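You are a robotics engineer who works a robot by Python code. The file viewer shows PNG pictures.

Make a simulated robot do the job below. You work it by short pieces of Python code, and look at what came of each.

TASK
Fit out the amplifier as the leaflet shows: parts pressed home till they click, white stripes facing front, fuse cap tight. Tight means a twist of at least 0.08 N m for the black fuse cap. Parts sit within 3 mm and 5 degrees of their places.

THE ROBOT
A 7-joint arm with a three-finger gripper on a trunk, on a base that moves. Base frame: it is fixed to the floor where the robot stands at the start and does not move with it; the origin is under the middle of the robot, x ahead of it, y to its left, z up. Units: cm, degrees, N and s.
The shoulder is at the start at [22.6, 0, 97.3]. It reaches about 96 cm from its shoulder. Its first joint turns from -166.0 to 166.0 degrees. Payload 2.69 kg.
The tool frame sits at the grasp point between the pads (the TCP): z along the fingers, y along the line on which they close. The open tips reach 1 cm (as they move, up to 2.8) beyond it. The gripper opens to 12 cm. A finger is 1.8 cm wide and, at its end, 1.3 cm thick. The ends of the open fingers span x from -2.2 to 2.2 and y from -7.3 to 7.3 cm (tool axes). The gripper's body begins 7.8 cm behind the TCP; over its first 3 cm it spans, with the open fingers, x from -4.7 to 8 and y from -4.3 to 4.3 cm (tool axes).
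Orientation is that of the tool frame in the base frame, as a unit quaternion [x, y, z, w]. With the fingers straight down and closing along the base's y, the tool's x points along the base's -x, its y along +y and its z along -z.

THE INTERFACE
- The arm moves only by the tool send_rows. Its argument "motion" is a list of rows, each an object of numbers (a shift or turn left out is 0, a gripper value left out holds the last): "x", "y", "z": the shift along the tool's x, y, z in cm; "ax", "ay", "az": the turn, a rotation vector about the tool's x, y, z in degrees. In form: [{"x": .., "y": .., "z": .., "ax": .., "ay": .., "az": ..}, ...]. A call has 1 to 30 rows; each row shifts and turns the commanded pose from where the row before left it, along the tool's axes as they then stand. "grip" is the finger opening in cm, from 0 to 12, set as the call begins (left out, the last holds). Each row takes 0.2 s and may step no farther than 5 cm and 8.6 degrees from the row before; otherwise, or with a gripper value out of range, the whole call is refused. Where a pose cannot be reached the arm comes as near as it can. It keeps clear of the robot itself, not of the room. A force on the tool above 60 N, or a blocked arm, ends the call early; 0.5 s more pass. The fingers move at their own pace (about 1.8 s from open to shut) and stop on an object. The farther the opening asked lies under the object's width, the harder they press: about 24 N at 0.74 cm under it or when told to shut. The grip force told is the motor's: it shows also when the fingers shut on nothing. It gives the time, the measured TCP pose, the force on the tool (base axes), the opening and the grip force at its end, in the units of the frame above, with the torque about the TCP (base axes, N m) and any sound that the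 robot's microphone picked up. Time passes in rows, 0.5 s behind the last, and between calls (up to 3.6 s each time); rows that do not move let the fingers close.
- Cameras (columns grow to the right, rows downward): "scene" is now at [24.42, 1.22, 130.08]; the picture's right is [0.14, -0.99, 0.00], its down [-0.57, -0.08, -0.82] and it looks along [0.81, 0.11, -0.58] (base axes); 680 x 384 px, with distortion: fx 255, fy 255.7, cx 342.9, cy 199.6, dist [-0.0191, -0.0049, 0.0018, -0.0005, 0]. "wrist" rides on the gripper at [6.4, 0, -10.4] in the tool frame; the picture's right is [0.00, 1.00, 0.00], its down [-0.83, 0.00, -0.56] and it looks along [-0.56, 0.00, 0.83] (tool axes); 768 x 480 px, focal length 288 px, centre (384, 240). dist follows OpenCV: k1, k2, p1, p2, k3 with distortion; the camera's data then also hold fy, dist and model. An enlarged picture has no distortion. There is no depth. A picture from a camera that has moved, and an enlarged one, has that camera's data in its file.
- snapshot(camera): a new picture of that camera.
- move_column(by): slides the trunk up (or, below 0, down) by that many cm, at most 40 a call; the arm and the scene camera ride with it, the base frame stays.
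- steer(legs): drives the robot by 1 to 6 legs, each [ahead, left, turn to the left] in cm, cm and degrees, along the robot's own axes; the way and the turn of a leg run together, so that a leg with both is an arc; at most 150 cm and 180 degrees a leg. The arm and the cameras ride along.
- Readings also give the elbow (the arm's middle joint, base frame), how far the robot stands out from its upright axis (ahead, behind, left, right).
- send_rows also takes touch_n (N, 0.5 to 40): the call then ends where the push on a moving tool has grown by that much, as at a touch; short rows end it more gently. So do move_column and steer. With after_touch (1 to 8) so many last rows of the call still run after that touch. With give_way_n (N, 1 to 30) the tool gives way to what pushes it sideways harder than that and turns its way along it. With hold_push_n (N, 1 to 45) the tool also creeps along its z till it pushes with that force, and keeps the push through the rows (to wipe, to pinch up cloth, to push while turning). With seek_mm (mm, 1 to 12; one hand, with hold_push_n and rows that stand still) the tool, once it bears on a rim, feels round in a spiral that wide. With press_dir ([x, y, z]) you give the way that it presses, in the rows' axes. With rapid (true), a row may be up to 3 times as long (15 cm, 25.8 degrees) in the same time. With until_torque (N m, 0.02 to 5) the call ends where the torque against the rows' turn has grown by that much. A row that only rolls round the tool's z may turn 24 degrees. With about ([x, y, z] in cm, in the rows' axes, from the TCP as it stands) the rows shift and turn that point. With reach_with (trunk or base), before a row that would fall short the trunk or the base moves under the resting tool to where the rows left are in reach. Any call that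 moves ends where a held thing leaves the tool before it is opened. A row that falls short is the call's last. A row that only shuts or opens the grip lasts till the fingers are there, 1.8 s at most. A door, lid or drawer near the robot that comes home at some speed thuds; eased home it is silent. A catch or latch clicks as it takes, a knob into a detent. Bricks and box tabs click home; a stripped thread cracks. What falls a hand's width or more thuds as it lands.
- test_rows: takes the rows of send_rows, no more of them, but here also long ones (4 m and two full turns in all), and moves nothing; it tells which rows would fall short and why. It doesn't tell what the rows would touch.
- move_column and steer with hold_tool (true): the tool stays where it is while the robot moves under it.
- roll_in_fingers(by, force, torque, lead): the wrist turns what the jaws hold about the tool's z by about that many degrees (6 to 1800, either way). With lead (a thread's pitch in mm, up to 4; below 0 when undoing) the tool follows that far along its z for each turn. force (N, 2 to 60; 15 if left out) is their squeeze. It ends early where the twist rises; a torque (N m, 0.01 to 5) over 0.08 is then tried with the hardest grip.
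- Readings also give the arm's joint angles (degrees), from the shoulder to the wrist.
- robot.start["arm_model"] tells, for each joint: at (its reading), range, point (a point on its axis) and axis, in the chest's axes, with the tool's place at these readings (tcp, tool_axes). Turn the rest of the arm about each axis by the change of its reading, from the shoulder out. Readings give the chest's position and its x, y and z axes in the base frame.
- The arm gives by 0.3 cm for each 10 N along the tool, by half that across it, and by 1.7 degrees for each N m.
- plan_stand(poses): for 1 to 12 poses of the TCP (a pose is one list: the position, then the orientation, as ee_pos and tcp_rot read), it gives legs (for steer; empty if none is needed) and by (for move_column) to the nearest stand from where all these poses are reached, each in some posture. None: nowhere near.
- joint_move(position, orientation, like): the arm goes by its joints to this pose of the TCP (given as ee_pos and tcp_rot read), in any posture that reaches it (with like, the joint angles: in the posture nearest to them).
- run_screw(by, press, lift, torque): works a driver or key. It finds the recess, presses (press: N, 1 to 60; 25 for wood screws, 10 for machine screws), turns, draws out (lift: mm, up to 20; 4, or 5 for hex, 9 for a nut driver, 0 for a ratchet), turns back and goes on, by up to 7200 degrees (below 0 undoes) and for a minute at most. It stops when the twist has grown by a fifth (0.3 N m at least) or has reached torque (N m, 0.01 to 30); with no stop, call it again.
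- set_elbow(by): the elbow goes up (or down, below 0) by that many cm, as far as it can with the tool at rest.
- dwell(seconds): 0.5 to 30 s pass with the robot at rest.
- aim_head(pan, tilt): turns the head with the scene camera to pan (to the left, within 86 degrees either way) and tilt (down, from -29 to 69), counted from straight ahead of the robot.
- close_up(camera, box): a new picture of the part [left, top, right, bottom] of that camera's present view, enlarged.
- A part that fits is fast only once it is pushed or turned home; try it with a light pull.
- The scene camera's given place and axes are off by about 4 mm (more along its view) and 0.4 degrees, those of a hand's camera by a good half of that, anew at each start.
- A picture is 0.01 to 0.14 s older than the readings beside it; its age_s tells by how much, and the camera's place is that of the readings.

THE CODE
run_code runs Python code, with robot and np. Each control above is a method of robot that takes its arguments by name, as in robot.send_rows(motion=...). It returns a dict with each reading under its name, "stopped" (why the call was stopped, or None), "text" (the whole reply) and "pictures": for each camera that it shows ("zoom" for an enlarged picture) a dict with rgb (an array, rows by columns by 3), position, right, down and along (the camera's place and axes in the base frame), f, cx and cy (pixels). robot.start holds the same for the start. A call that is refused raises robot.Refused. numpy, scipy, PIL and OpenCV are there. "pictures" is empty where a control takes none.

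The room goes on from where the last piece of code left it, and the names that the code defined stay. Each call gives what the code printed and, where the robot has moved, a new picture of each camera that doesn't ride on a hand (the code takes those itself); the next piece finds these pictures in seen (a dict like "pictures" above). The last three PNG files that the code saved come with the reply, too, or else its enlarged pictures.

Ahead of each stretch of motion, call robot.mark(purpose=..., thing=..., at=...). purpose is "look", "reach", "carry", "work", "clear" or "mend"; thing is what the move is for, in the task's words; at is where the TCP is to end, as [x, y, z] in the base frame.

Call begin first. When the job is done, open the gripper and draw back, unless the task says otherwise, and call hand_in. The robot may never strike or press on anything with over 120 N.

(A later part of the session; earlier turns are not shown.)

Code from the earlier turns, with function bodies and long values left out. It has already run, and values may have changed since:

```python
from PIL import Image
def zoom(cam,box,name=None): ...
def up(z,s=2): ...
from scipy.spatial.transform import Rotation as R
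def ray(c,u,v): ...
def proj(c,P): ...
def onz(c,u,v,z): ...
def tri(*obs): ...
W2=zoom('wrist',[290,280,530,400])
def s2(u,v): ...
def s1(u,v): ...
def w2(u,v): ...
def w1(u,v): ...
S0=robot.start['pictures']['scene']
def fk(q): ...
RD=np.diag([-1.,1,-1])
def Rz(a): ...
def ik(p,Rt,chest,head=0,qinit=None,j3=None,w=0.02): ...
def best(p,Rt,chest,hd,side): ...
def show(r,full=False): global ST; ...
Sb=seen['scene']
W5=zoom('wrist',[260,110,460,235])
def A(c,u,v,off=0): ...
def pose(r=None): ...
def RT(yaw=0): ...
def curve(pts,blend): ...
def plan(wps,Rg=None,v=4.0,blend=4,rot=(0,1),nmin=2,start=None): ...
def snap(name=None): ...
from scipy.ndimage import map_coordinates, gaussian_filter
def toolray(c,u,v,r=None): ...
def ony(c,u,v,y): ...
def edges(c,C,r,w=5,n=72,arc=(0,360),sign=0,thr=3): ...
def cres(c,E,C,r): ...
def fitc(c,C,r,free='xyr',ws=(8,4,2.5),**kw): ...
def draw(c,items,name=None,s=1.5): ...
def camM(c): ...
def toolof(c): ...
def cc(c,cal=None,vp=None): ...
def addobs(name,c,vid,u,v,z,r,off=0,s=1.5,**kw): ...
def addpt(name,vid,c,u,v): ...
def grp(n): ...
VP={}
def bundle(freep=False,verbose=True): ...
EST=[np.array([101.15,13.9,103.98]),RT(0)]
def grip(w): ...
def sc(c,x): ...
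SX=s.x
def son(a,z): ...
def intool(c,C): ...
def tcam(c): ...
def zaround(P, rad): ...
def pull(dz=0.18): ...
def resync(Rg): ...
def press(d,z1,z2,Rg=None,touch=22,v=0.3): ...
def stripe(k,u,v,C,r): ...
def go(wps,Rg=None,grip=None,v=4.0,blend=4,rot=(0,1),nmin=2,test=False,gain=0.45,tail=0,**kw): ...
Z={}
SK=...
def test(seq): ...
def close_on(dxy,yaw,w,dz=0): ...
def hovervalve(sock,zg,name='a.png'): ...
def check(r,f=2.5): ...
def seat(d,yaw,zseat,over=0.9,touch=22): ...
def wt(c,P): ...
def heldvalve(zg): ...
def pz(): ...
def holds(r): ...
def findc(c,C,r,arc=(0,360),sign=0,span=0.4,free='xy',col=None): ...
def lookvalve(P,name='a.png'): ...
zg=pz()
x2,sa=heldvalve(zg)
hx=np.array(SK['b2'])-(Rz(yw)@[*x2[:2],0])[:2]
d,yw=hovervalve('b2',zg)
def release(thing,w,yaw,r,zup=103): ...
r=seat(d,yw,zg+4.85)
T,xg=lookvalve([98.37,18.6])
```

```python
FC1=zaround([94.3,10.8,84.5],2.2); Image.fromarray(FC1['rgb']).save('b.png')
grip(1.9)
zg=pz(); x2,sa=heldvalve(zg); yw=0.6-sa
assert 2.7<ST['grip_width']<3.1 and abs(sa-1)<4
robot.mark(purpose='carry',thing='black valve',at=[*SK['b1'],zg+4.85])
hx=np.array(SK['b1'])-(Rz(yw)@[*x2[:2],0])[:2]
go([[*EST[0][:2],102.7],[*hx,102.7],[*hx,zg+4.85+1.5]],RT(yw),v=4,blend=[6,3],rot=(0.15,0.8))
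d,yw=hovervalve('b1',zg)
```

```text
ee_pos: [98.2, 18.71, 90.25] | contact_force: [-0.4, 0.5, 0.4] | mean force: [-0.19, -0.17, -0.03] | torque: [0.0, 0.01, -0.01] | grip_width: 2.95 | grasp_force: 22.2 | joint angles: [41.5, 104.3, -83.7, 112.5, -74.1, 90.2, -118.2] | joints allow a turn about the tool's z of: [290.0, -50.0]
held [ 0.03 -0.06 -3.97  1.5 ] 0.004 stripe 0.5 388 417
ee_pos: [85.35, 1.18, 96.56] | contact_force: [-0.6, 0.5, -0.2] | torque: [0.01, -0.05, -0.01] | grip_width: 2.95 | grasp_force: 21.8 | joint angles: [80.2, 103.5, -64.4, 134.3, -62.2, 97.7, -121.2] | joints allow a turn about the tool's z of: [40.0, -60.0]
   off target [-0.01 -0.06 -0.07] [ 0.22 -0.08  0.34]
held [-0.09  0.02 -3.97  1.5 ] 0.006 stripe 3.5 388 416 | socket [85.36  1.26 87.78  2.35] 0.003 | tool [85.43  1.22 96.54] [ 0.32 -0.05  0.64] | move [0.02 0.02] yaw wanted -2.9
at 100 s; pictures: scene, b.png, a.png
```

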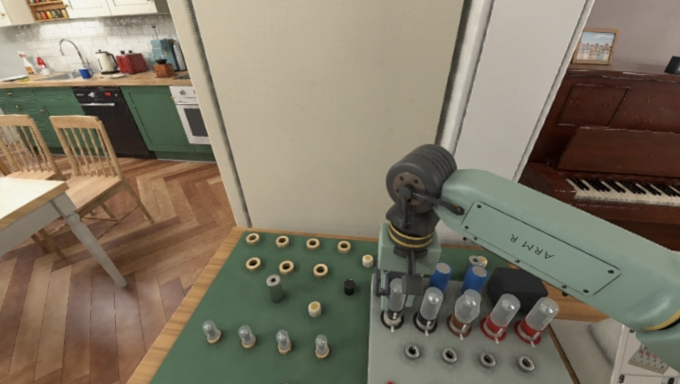

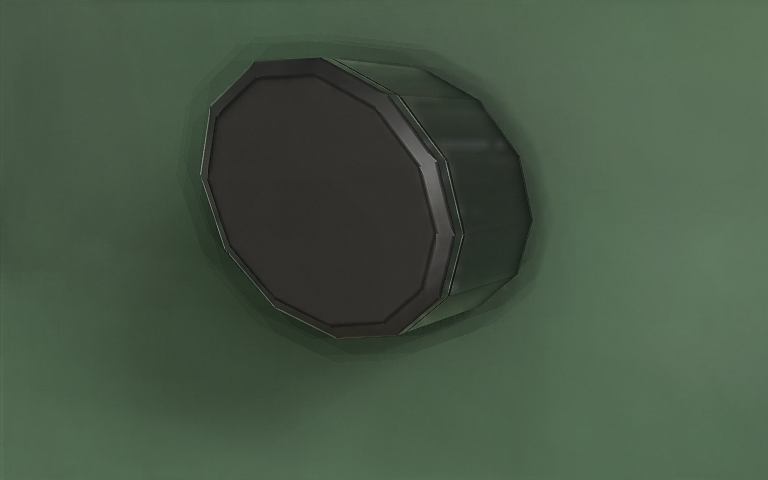

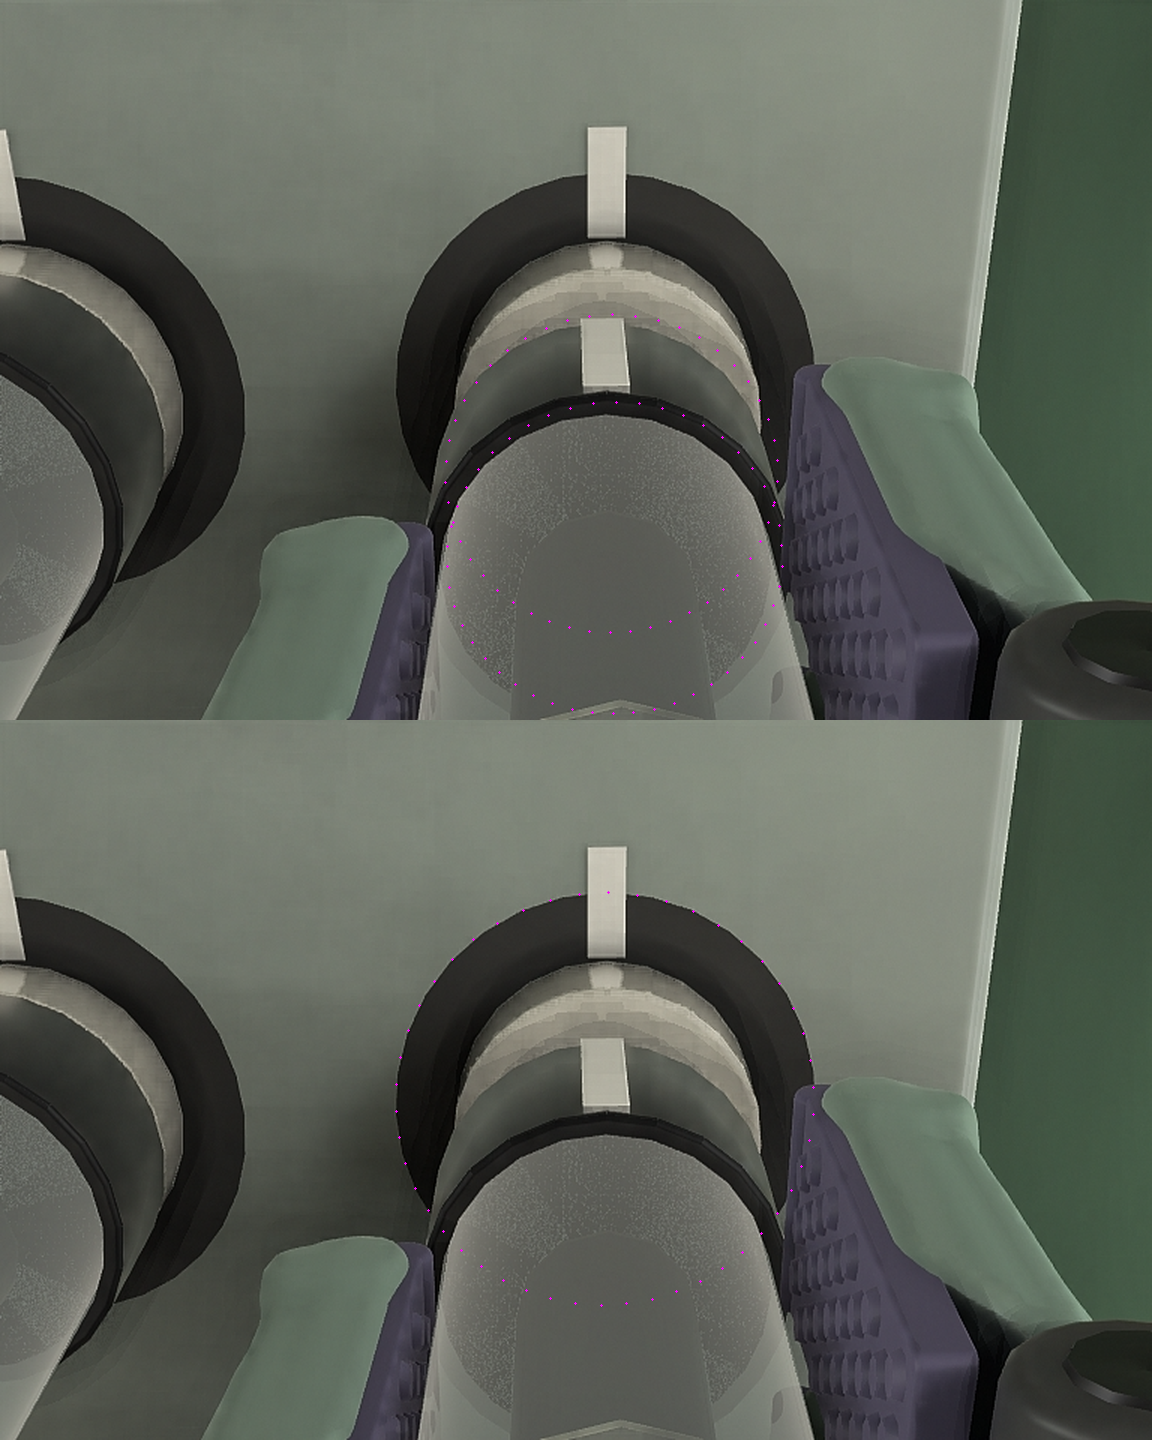

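```python
K=zoom('wrist',[304,95,464,215]); print(findc(tcam(K),[0,-.04,86.3-zg],1.5,arc=(110,250),sign=-1,span=.2)[0::2])
robot.mark(purpose='work',thing='black valve',at=[*SK['b1'],zg+4.85])
yw=0.1; r=seat([-0.10,0.10],yw,zg+4.85)
K1=zoom('wrist',[284,90,484,230],'b.png')
c=snap('w.png')
```

```text
(array([ 0.03, -0.06, -3.97,  1.5 ]), 0.0039853219725367595)
ee_pos: [85.28, 1.33, 95.26] | contact_force: [-3.6, 0.0, 2.9] | torque: [0.01, 0.02, -0.07] | grip_width: 2.95 | grasp_force: 22.0 | joint angles: [80.1, 102.6, -66.0, 135.4, -63.8, 97.0, -120.7] | joints allow a turn about the tool's z of: [50.0, -60.0] | heard: snap | stopped in row 10: the force on the tool changed by as much as was asked; the commanded pose now lies on the row's line, as far along as the tool got
STOPPED
   off target [ 0.04 -0.04  0.96] [0.15 0.07 0.21]
ee_pos: [85.28, 1.33, 95.26] | contact_force: [-1.1, 0.3, -6.1] | mean force: [-0.78, 0.01, -5.99] | torque: [0.0, 0.03, -0.05] | grip_width: 2.95 | grasp_force: 21.7 | joint angles: [80.2, 102.6, -65.9, 135.5, -63.8, 97.0, -120.6] | joints allow a turn about the tool's z of: [50.0, -60.0]
at 104 s; pictures: scene, b.png, w.png
```

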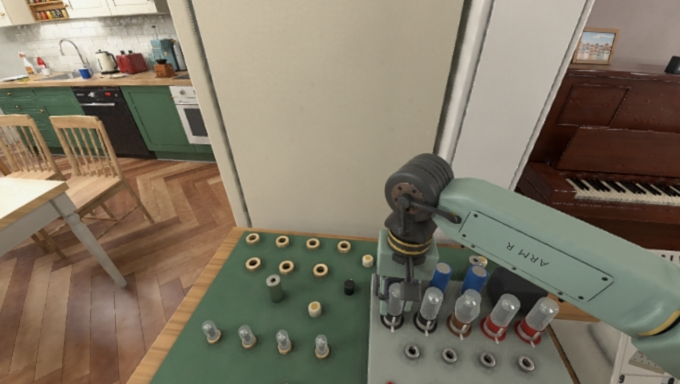

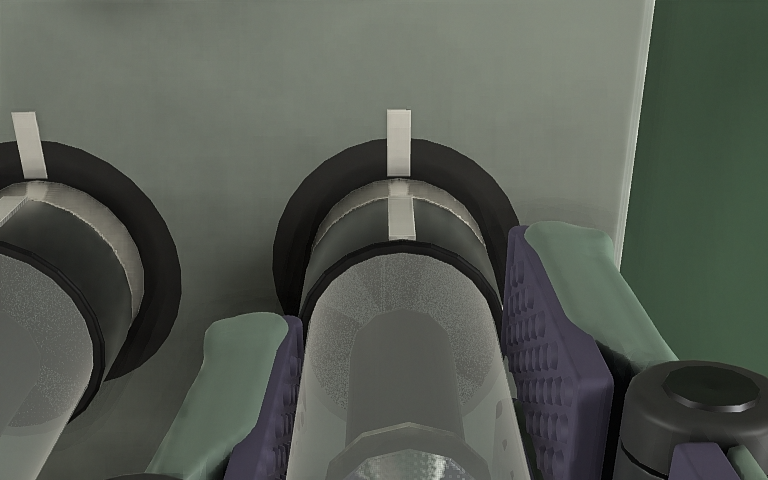

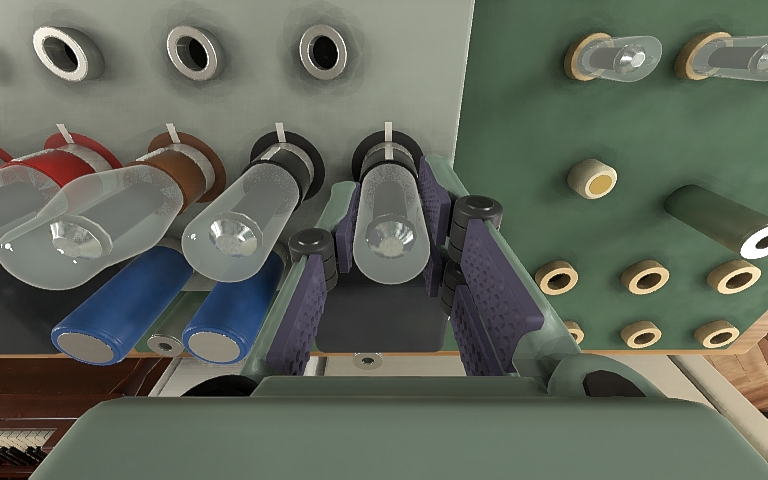

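```python
release('black valve',4.4,yw,r)
k=cc(W5,vp=VP[1]); k0=cc(W2,vp=VP[0])
SV=[]
for a,b in [((154,1182),(236,1148)),((434,1179),(413,1147)),((718,1177),(592,1146)),((1000,1175),(772,1145))]:
    P,e=tri((k,a[0]/1.5,(a[1]-720)/1.5),(k0,b[0]/1.5,(b[1]-720)/1.5)); 
    xb,E,m=findc(k,[P[0],P[1],83],1.4,arc=(100,260),sign=-1,col=np.array([1,-1,0]),free='xyr'); print(P,e,xb,m); SV.append(xb[:2])
Zs=zaround([*SV[0],86],3.5); k=cc(Zs)
xb,E,m=findc(k,[*SV[0],84.2],1.4,arc=(180,360),sign=-1,col=np.array([1,-1,0]),free='xyr'); print(xb,m)
draw(k,[xb,[*xb[:2],83,xb[3]],[*xb[:2],84.2,1.05],[*xb[:2],87.7,1.05],[*xb[:2],87.6,.35],[*xb[:2],89.,.1]],'a.png')
print('leaflet top left',tri((sc(S0,SX),521,129),(sc(Sb,SX),638,247)),'foot',onz(sc(S0,SX),507,250,82.5))
for bx,by in [(22,-4)]:
    chest=np.array([bx+12.55,by,103.4])
    for p in [(79.3,14.6,88),(79.3,36.8,88),(79.3,36.8,99),(79.3,-2,93),(79.5,-21.3,93),(79.5,-21.3,108),(106.3,-23,86),(106.3,-23,103),(103,6.7,86),(101.6,-18.7,108),(73.6,-5,90),(73.6,-5,104),(73.9,-25.3,92),(71.9,19.3,87.5)]:
        m,q,e,el=best(p,RD,chest,0,-1); print(' ',p,q.round(0),round(e,2),el.round(0),round(m))
```

```text
ee_pos: [85.28, 1.34, 95.27] | contact_force: [0.5, -0.2, -0.5] | mean force: [-0.08, -0.04, -0.37] | torque: [0.0, -0.02, 0.0] | grip_width: 4.45 | grasp_force: 0.1 | joint angles: [80.2, 102.5, -65.9, 135.5, -63.8, 97.0, -120.6] | joints allow a turn about the tool's z of: [50.0, -60.0]
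[79.54 14.41 87.48] [0.11, 0.11] [79.44 14.41 83.    1.3 ] 0.004568522629569749
[79.49 21.86 87.43] [0.07, 0.07] [79.36 21.88 83.    1.29] 0.0043074948004727664
[79.46 29.41 87.36] [0.01, 0.01] [79.28 29.35 83.    1.3 ] 0.004908581694928915
[79.41 36.96 87.33] [0.0, 0.0] [79.21 36.83 83.    1.31] 0.006594409909721377
[79.39 13.97 84.2   1.26] 0.0026787392116385256
leaflet top left (array([ 88.59, -33.56, 108.65]), [0.09, 0.09]) foot [ 73.86 -33.94  82.5 ]
  (79.3, 14.6, 88) [ 32.  87. -75. 124. -84. 104. -88.] 0.0 [ 77. -20. 102.] 11
  (79.3, 36.8, 88) [ -2. 103. -90.  94. -77.  89. -84.] 0.0 [ 80.   1. 111.] 21
  (79.3, 36.8, 99) [ -4. 103. -75.  87. -77. 105. -85.] 0.0 [ 79.   2. 112.] 10
  (79.3, -2, 93) [  66.  108.  -75.  129.  -67.   90. -114.] 0.0 [ 62. -34. 115.] 16
  (79.5, -21.3, 93) [  89.  102.  -75.  122.  -72.   96. -145.] 0.0 [ 48. -39. 112.] 19
  (79.5, -21.3, 108) [  86.  111.  -60.  108.  -59.  110. -147.] 0.0 [ 50. -37. 118.] 5
  (106.3, -23, 86) [  49.   96.  -90.   64.  -84.   93. -165.] 0.0 [ 71. -29. 107.] 7
  (106.3, -23, 103) [  42.  105.  -75.   48.  -88.  111. -171.] 0.0 [ 73. -25. 114.] 1
  (103, 6.7, 86) [  30.   98.  -90.   80.  -82.   91. -130.] 0.0 [ 77. -19. 108.] 24
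  (101.6, -18.7, 108) [  49.  120.  -90.   62.  -63.  104. -164.] 0.0 [ 67. -25. 122.] 4
  (73.6, -5, 90) [  76.  107.  -75.  141.  -68.   86. -114.] 0.0 [ 56. -37. 115.] 6
  (73.6, -5, 104) [  85.  124.  -58.  128.  -45.   90. -127.] 0.01 [ 50. -32. 125.] -1
  (73.9, -25.3, 92) [ 102.  102.  -75.  127.  -72.   94. -152.] 0.0 [ 41. -39. 112.] 20
  (71.9, 19.3, 87.5) [ 23.  86. -75. 130. -83. 104. -73.] 0.0 [ 79. -15. 102.] 11
at 105 s; pictures: scene, a.png
```

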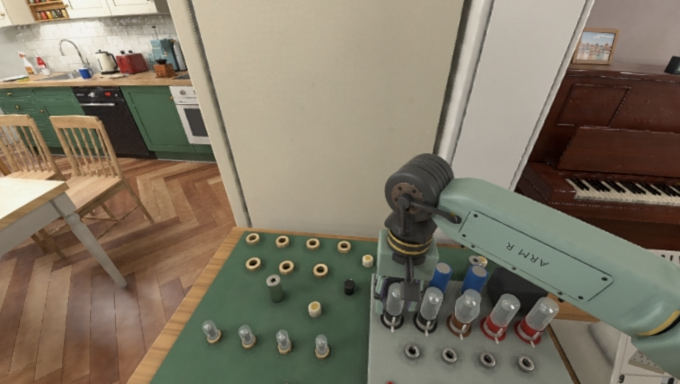

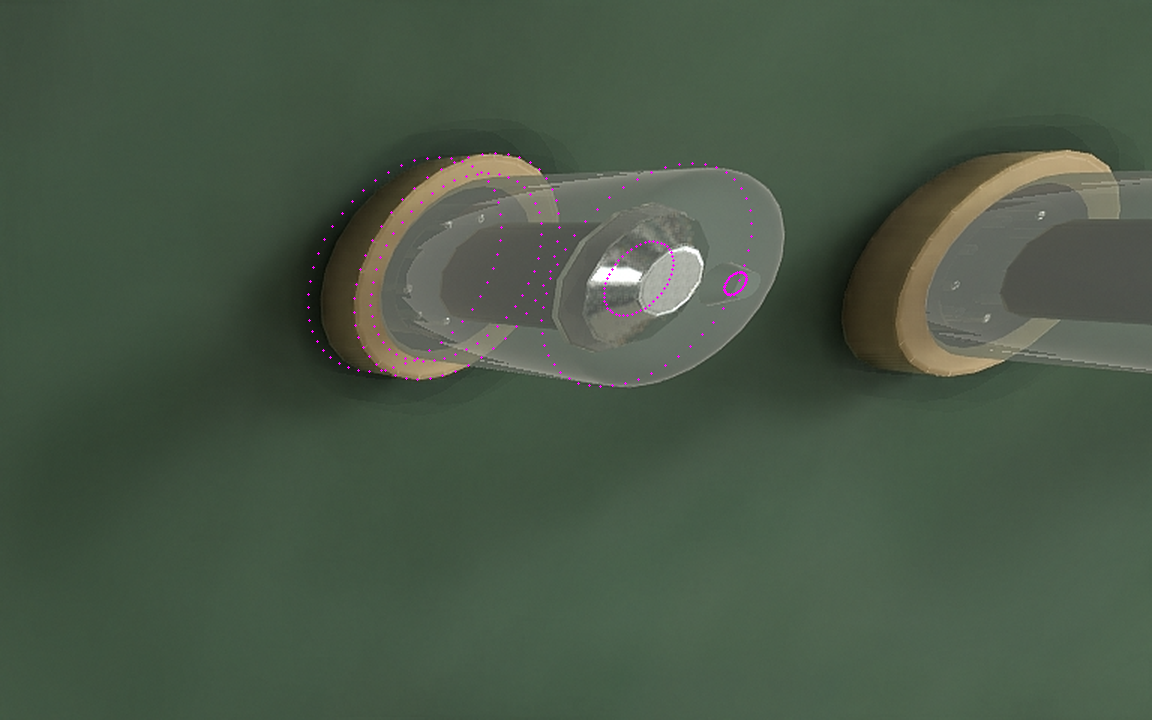

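```python
robot.mark(purpose='clear',thing='black valve',at=[86,10,102.5])
go([[*EST[0][:2],102.5],[86,10,102.5]],RT(0),v=4,blend=[2.5])
robot.mark(purpose='reach',thing='small valve',at=[79.4,14.35,88.3])
show(robot.steer(legs=[[-11,-6,0]]),True)
resync(RT(0)); print(EST)
c=snap('w.png')
```

```text
ee_pos: [86.08, 10.04, 102.57] | contact_force: [0.6, -0.1, -0.3] | torque: [0.0, -0.01, 0.01] | grip_width: 4.45 | grasp_force: 0.0 | joint angles: [65.8, 113.1, -59.7, 127.6, -53.2, 97.5, -109.2] | joints allow a turn about the tool's z of: [30.0, -70.0]
   off target [0.07 0.03 0.04] [-0.15  0.07 -0.09]
time_s: 108.4
ee_pos: [75.0, 4.21, 102.43]
tcp_rot: [0.002, 1.0, -0.001, -0.001]
contact_force: [-0.5, 0.4, -0.7]
torque: [0.03, -0.01, -0.05]
grip_width: 4.45
grasp_force: 0.1
joint angles: [65.9, 113.0, -59.8, 127.7, -53.3, 97.4, -109.4]
elbow: [60.45, -28.43, 119.3]
trunk travel left (down, up): [-61.3, 0.1]
robot x, y, heading: [21.72, -0.18, -0.4]
stands out: [57.8, 30.6, 30.6, 35.0]
chest position: [34.56, 0.06, 103.61]
chest axes: [[1.0, -0.0015, 0.0005], [0.0015, 1.0, 0.0001], [-0.0005, -0.0001, 1.0]]
head pan, tilt: [7.9, 35.2]
[array([ 75.06,   4.14, 102.44]), array([[-1.,  0., -0.],
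       [ 0.,  1., -0.],
       [ 0., -0., -1.]])]
at 108 s; pictures: scene, w.png
```

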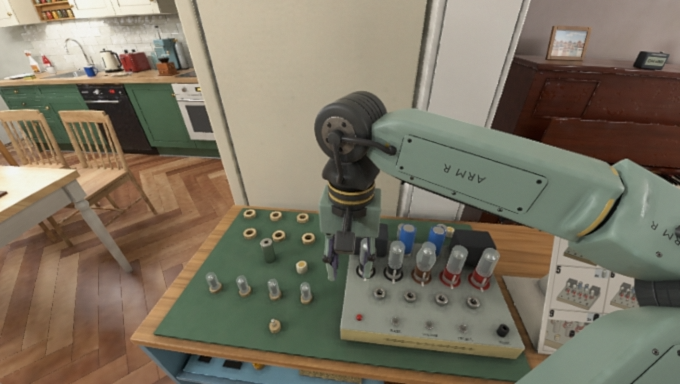

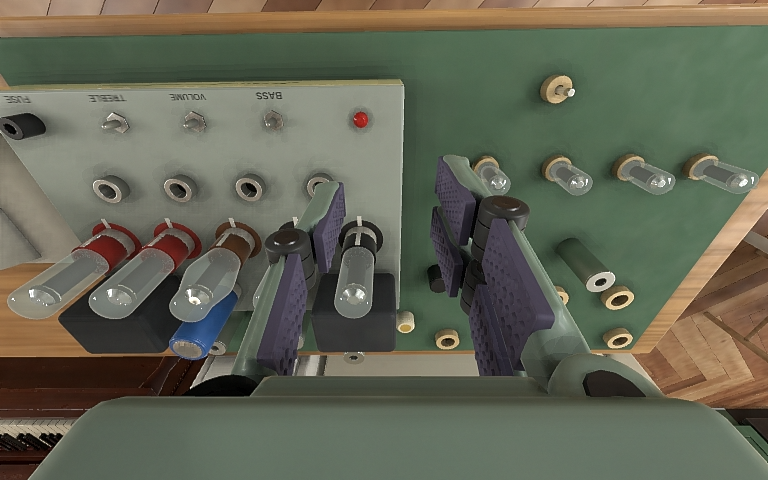

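```python
F1=zaround([71.9,19.3,84.5],1.9); F2=zaround([73.9,-25.3,88.7],2.0); F3=zaround([73.5,-5.3,88.3],1.5); F4=zaround([73.6,-11.7,88.3],1.5); F5=zaround([73.7,-18.1,88.3],1.5); F6=zaround([79.4,21.8,85.5],3)
Image.fromarray(np.vstack([np.hstack([F1['rgb'],F2['rgb']]),np.hstack([F3['rgb'],F4['rgb']]),np.hstack([F5['rgb'],F6['rgb']])])).save('a.png')
for n in ('s2','s3','s4'):
    z=zaround([*SK[n],88.9],1.6); print(n,findc(cc(z),[*SK[n],88.9],1.135)[0::2])
for i in range(4):
    z=zaround([*SV[i],84],2.2); print(i,findc(cc(z),[*SV[i],83],1.3,arc=(170,300),sign=-1,col=np.array([1,-1,0]))[0::2])
```

```text
s2 (array([79.31, -8.42, 88.9 ,  1.14]), 0.007225632430561069)
s3 (array([ 79.39, -14.84,  88.9 ,   1.14]), 0.003061080701178165)
s4 (array([ 79.47, -21.26,  88.9 ,   1.14]), 0.0030360437018300823)
0 (array([79.4 , 14.37, 83.  ,  1.3 ]), 0.003331134583107076)
1 (array([79.31, 21.85, 83.  ,  1.3 ]), 0.006755464236171127)
2 (array([79.23, 29.33, 83.  ,  1.3 ]), 0.012588391175426539)
3 (array([79.15, 36.8 , 83.  ,  1.3 ]), 0.007070530424828636)
at 108 s; pictures: a.png
```

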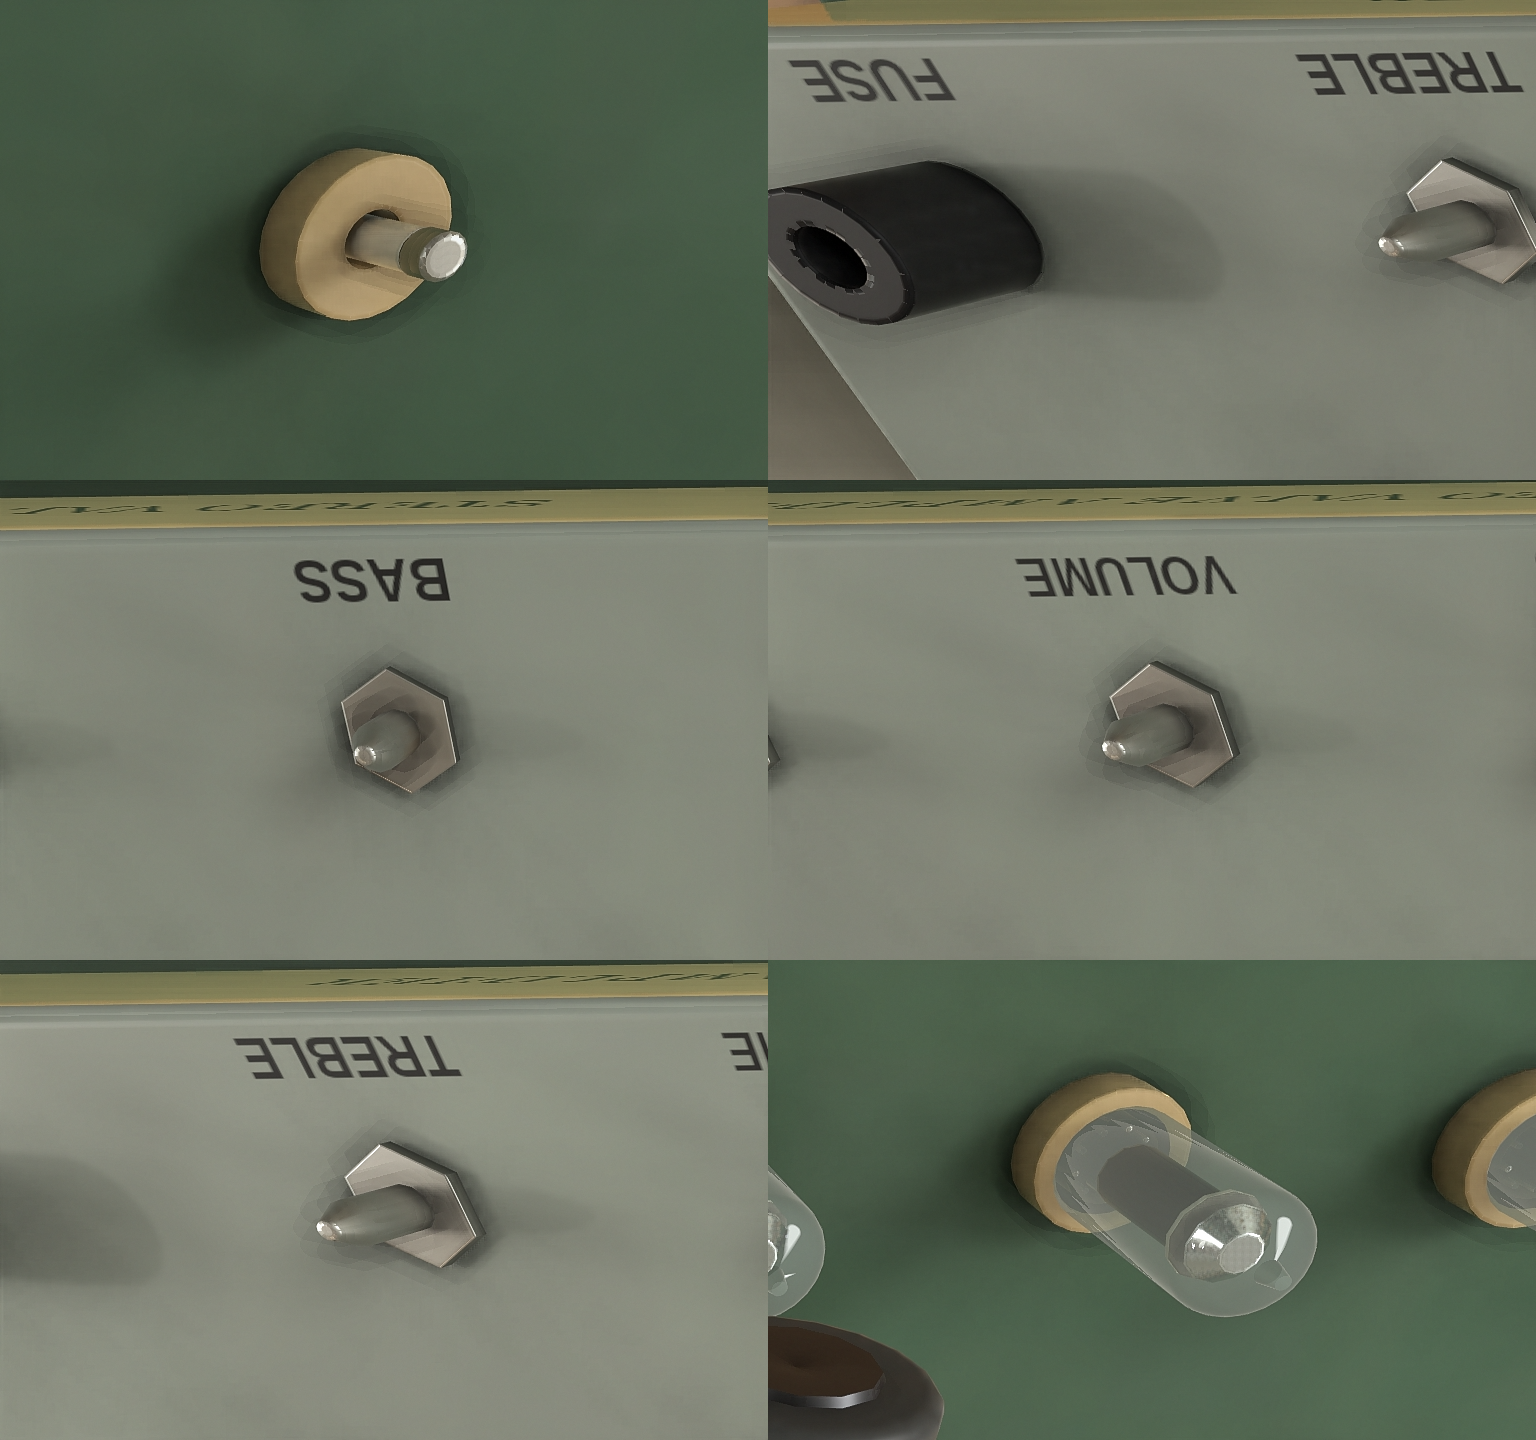

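```python
SV=[[79.4,14.37],[79.32,21.86],[79.25,29.34],[79.17,36.81]]
robot.mark(purpose='reach',thing='small valve',at=[*SV[0],87.8])
go([[*SV[0],97],[*SV[0],87.8]],RT(0),grip=3.7,v=4,blend=[4])
def looksmall(P,name='a.png'):
    G1=zoom('wrist',[304,130,464,280]); T=tcam(G1); p=cc(G1)['tool'][0]
    xb,E,m=findc(T,wt(G1,[*P,83]),1.3,arc=(105,255),sign=-1,col=np.array([1,-1,0])); print('foot',xb,round(m,3),len(E),p)
    draw(T,[xb,[*xb[:2],83.9-p[2],1.3],[*xb[:2],83.9-p[2],1.05],[*xb[:2],87.5-p[2],.3]],name); return T,xb
T,xb=looksmall(SV[0])
```

```text
ee_pos: [79.35, 14.3, 87.71] | contact_force: [0.3, -0.9, 0.8] | torque: [-0.01, -0.01, 0.0] | grip_width: 3.71 | grasp_force: 0.1 | joint angles: [42.9, 103.3, -83.6, 126.9, -75.6, 87.1, -95.4] | joints allow a turn about the tool's z of: [270.0, -80.0]
   off target [-0.   -0.07 -0.09] [-0.12  0.01 -0.11]
foot [-0.06  0.14 -4.71  1.3 ] 0.004 72 [79.45 14.3  87.71]
at 111 s; pictures: scene, a.png
```

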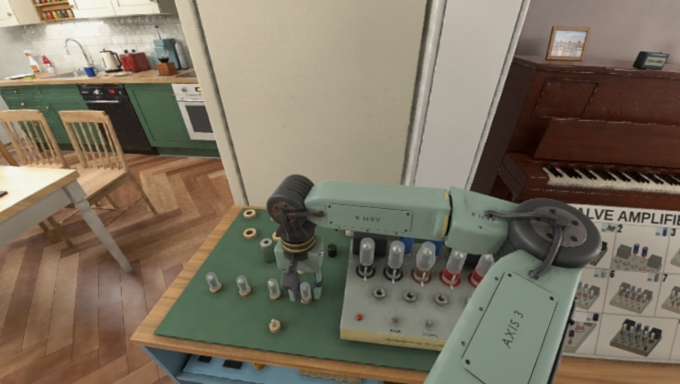

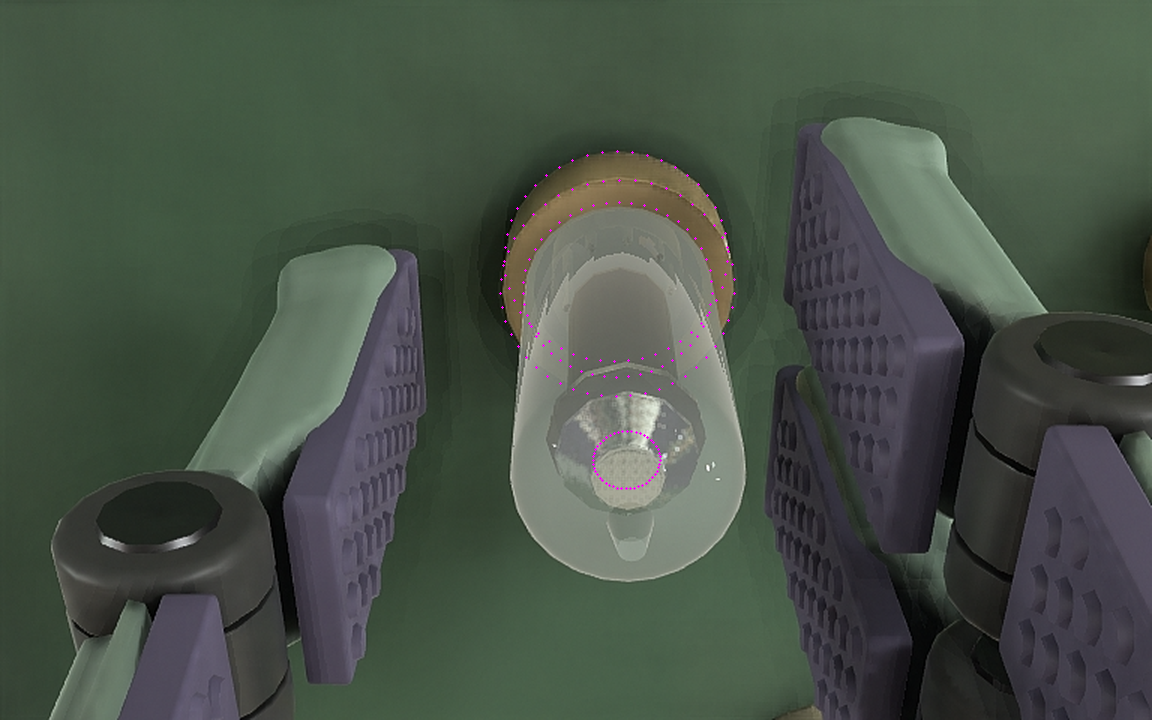

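```python
close_on([-0.03,0.15],0,1.0)
zg=pz()
def heldsmall(zg,name=None):
    G1=zoom('wrist',[304,130,464,280]); T=tcam(G1)
    xg,E,m=findc(T,[0,0,87.8-zg],0.32,span=.25); 
    xb,E,m2=findc(T,[0,0,83-zg],1.3,arc=(105,255),sign=-1,col=np.array([1,-1,0]))
    x3,E,m3=findc(T,[*xb[:2],83.95-zg],1.02,arc=(115,245),span=.12)
    print('getter',xg,round(m,3),'holder',xb,round(m2,3),'glass',x3,round(m3,3))
    if name: draw(T,[xg,xb,x3],name)
    return G1,xb,x3
GS,xb,x3=heldsmall(zg,'a.png')
```

```text
ee_pos: [79.32, 14.24, 87.68] | contact_force: [-0.5, -0.3, -0.2] | mean force: [0.01, -0.34, -0.36] | torque: [0.05, 0.03, -0.01] | grip_width: 2.01 | grasp_force: 21.3 | joint angles: [42.6, 103.4, -83.6, 126.9, -75.5, 87.1, -95.2] | joints allow a turn about the tool's z of: [270.0, -80.0]
   off target [-0.06 -0.19 -0.07] [-0.16  0.06 -0.09]
getter [-0.06 -0.04  0.11  0.32] 0.003 holder [-0.05 -0.02 -4.69  1.3 ] 0.005 glass [-0.06 -0.04 -3.74  1.02] 0.003
at 112 s; pictures: scene, a.png
```

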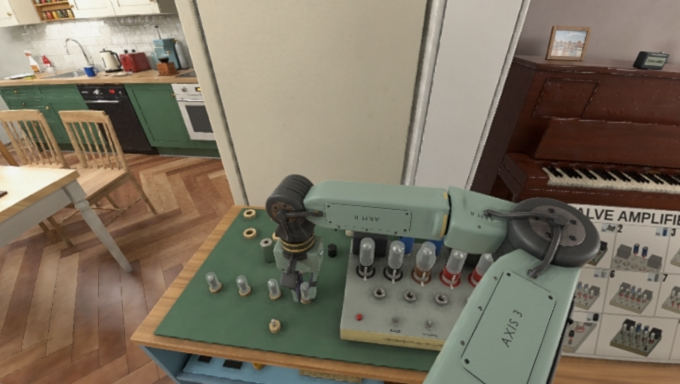

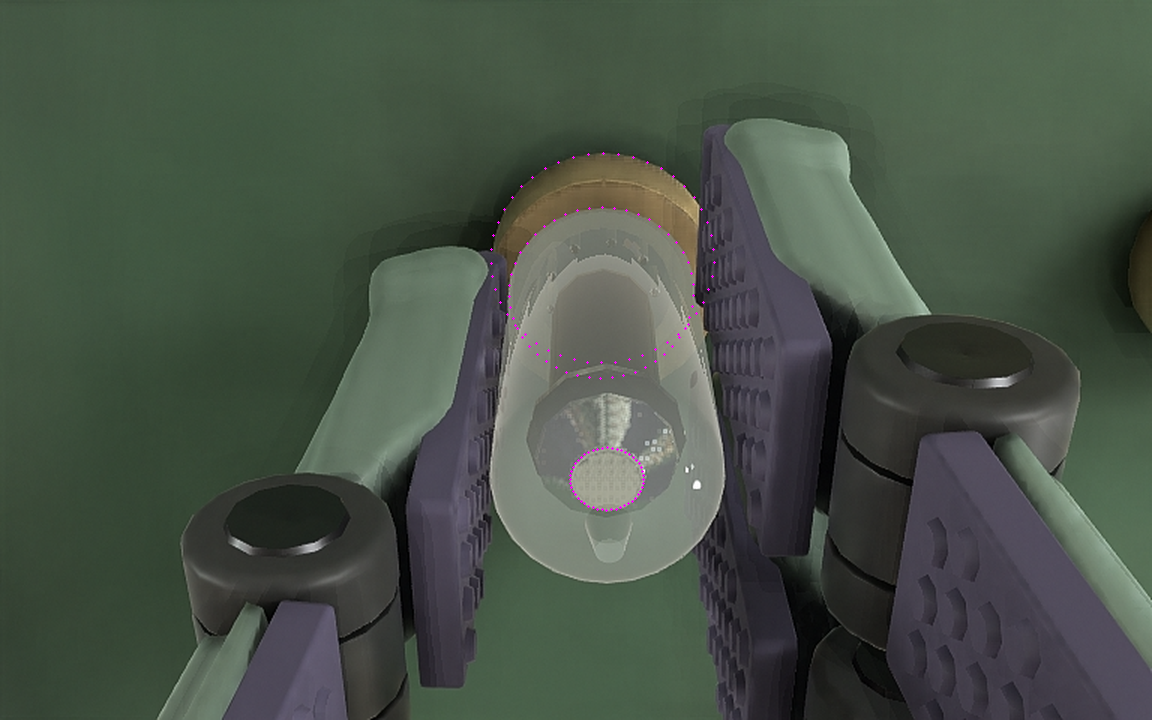

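```python
def carrysmall(sock,zg,held,name='a.png'):
    robot.mark(purpose='carry',thing='small valve',at=[*SK[sock],zg+4.95])
    hx=np.array(SK[sock])-held[:2]
    go([[*EST[0][:2],97.5],[*hx,97.5],[*hx,zg+4.95+1.4]],RT(0),v=4,blend=[4,2.2])
    K=zoom('wrist',[304,120,464,280]); T=tcam(K); k=cc(K); p,Rt=k['tool']
    xg,E,m=findc(T,[*held[:2],87.8-zg],0.32,span=.15)
    xs,E2,m2=findc(k,[*SK[sock],87.78],1.14,arc=(115,245),span=.3)
    d=xs[:2]-p[:2]-held[:2]
    print('getter',xg,round(m,3),'| socket',xs,round(m2,3),len(E2),'| tool',p,np.degrees(R.from_matrix(Rt@RD.T).as_rotvec()),'| move',d)
    draw(k,[xs,[*xs[:2],88.9,1.14]],name); return d
d=carrysmall('s4',zg,x3)
```

```text
ee_pos: [79.61, -21.17, 94.02] | contact_force: [-0.2, 0.2, 0.0] | torque: [0.0, -0.01, 0.02] | grip_width: 2.01 | grasp_force: 21.4 | joint angles: [91.6, 101.0, -74.6, 117.4, -72.8, 98.2, -151.3] | joints allow a turn about the tool's z of: [90.0, -20.0]
   off target [ 0.14  0.03 -0.04] [ 0.2   0.12 -0.06]
getter [-0.06 -0.04  0.11  0.32] 0.003 | socket [ 79.79 -21.25  87.78   1.14] 0.01 61 | tool [ 79.73 -21.24  93.98] [0.17 0.12 0.11] | move [0.12 0.03]
at 116 s; pictures: scene, a.png
```

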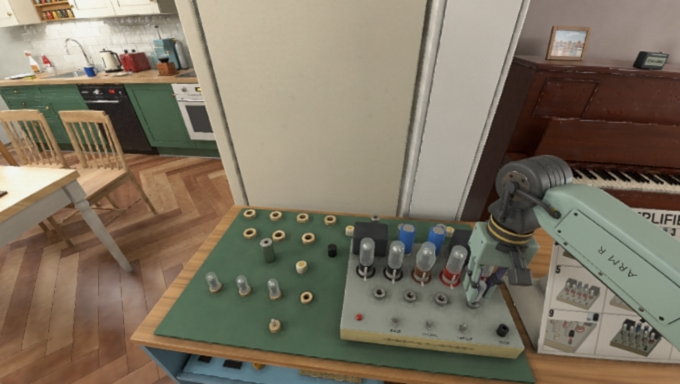

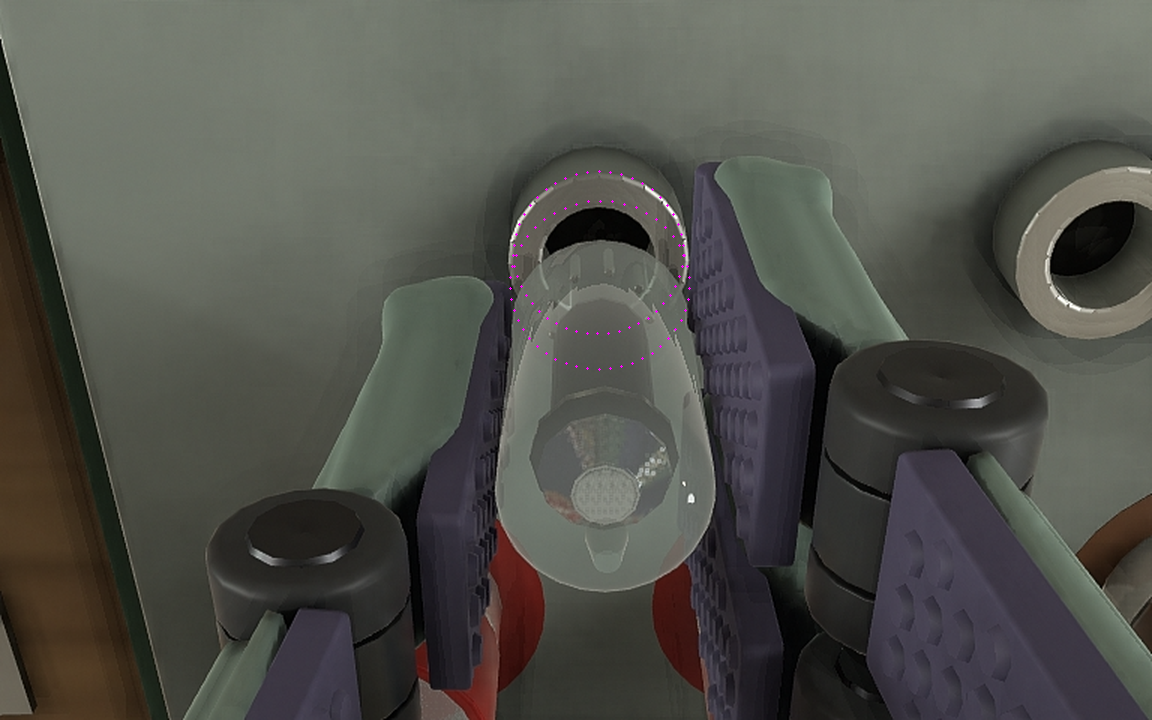

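```python
print('inner r',findc(cc(Z['s2']),[*SK['s2'],88.9],0.7,span=.15,free='xyr',arc=(150,270),sign=1)[0::2],findc(cc(Z['s3']),[*SK['s3'],88.9],0.7,span=.15,free='xyr',arc=(60,200),sign=1)[0::2])
def hoversmall(sock,held,name='a.png'):
    K=zoom('wrist',[320,120,448,220]); k=cc(K); p,Rt=k['tool']
    xi,E,m=findc(k,[*SK[sock],88.87],0.69,arc=(130,230),span=.3,sign=1)
    xs,E2,m2=findc(k,xi[:3],1.14,arc=(100,260),span=.1)
    d=(xs[:2]+xi[:2])/2-p[:2]-held[:2]
    print('hole',xi,round(m,3),'rim',xs,round(m2,3),'| tool',p,'| move',d)
    draw(k,[xs,xi,[*xs[:2],87.78,1.14]],name); return d
d=hoversmall('s4',x3)
```

```text
inner r (array([79.33, -8.46, 88.9 ,  0.72]), 0.001330527651136948) (array([ 79.41, -14.87,  88.9 ,   0.72]), 0.0014237771498806784)
hole [ 79.43 -21.27  88.87   0.69] 0.002 rim [ 79.46 -21.27  88.87   1.14] 0.004 | tool [ 79.73 -21.24  93.98] | move [-0.23  0.01]
at 116 s; pictures: a.png
```

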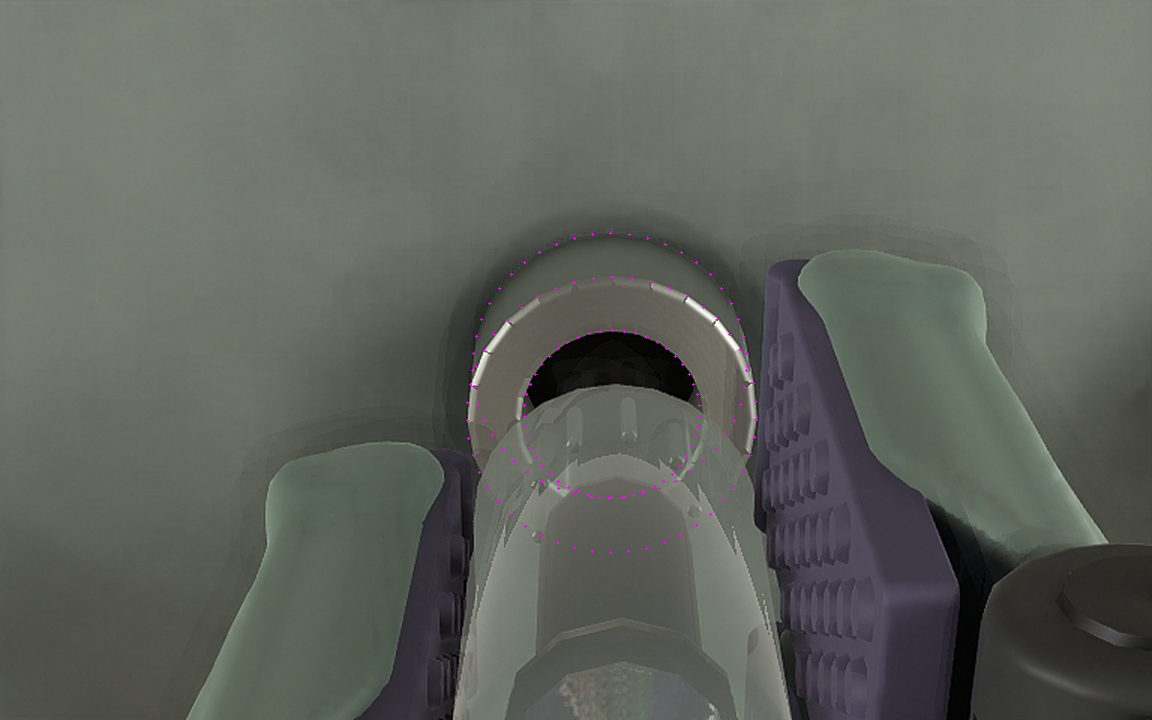

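```python
def hoversmall(sock,held,name='a.png'):
    K=zoom('wrist',[320,120,448,220]); k=cc(K); p,Rt=k['tool']
    xi,E,m=findc(k,[*SK[sock],88.87],0.72,arc=(130,230),span=.3,sign=1)
    xs,E2,m2=findc(k,xi[:3],1.14,arc=(100,260),span=.1)
    d=(xs[:2]+xi[:2])/2-p[:2]-held[:2]
    print('hole',xi,round(m,3),'rim',xs,round(m2,3),'| tool',p,'| move',d)
    draw(k,[xs,xi,[*xs[:2],87.78,1.14]],name); return d
robot.mark(purpose='work',thing='small valve',at=[*SK['s4'],zg+4.95])
r=seat([-0.21,0.01],0,zg+4.95,over=0.8,touch=18)
K1=zoom('wrist',[304,120,464,280],'b.png'); print(findc(tcam(K1),[*x3[:2],87.8-zg],0.32,span=.25)[0::2])
```

```text
ee_pos: [79.4, -21.18, 92.87] | contact_force: [-3.6, 0.4, 3.5] | torque: [0.03, 0.07, -0.03] | grip_width: 2.01 | grasp_force: 21.5 | joint angles: [92.2, 100.1, -75.5, 118.7, -74.1, 97.4, -151.0] | joints allow a turn about the tool's z of: [100.0, -20.0] | heard: snap | stopped in row 10: the force on the tool changed by as much as was asked; the commanded pose now lies on the row's line, as far along as the tool got
STOPPED
   off target [-0.02  0.03  1.04] [ 0.08 -0.19 -0.13]
ee_pos: [79.42, -21.18, 92.87] | contact_force: [-2.5, -0.1, -4.7] | mean force: [-2.68, 0.03, -4.09] | torque: [-0.03, 0.09, 0.0] | grip_width: 2.01 | grasp_force: 21.2 | joint angles: [92.1, 100.1, -75.5, 118.6, -74.0, 97.5, -151.0] | joints allow a turn about the tool's z of: [100.0, -20.0]
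(array([-0.04, -0.04,  0.11,  0.32]), 0.003036902370239125)
at 119 s; pictures: scene, b.png
```

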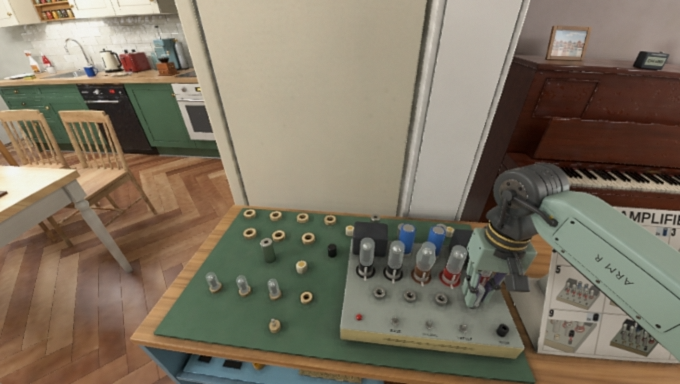

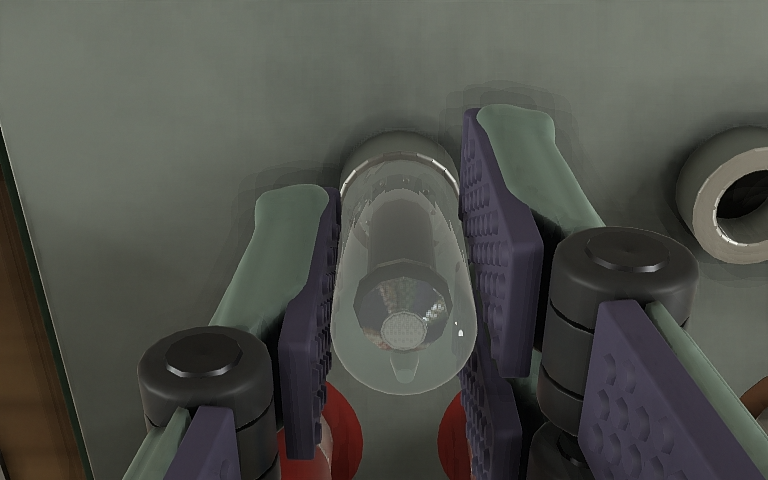

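```python
def reachsmall(i):
    robot.mark(purpose='reach',thing='small valve',at=[*SV[i],87.8])
    go([[*EST[0][:2],99],[*SV[i],96.5],[*SV[i],87.8]],RT(0),v=4,blend=[2,4])
    return looksmall(SV[i])[1]
release('small valve',3.6,0,r,99)
xb=reachsmall(1)
```

```text
ee_pos: [79.36, -21.25, 92.93] | contact_force: [0.7, -0.6, 1.8] | mean force: [-0.02, 0.17, -0.05] | torque: [0.0, 0.03, 0.0] | grip_width: 3.59 | grasp_force: 0.0 | joint angles: [92.3, 100.1, -75.5, 118.8, -74.0, 97.5, -151.0] | joints allow a turn about the tool's z of: [100.0, -20.0]
ee_pos: [79.13, 22.0, 87.75] | contact_force: [-0.1, 1.4, -1.0] | torque: [-0.01, -0.01, -0.03] | grip_width: 3.59 | grasp_force: 0.0 | joint angles: [29.8, 106.3, -86.6, 120.7, -74.3, 84.5, -89.5] | joints allow a turn about the tool's z of: [260.0, -80.0]
   off target [-0.09  0.12 -0.04] [ 0.03 -0.12  0.24]
foot [-0.02  0.01 -4.77  1.3 ] 0.005 71 [79.33 21.95 87.77]
at 124 s; pictures: scene, a.png
```

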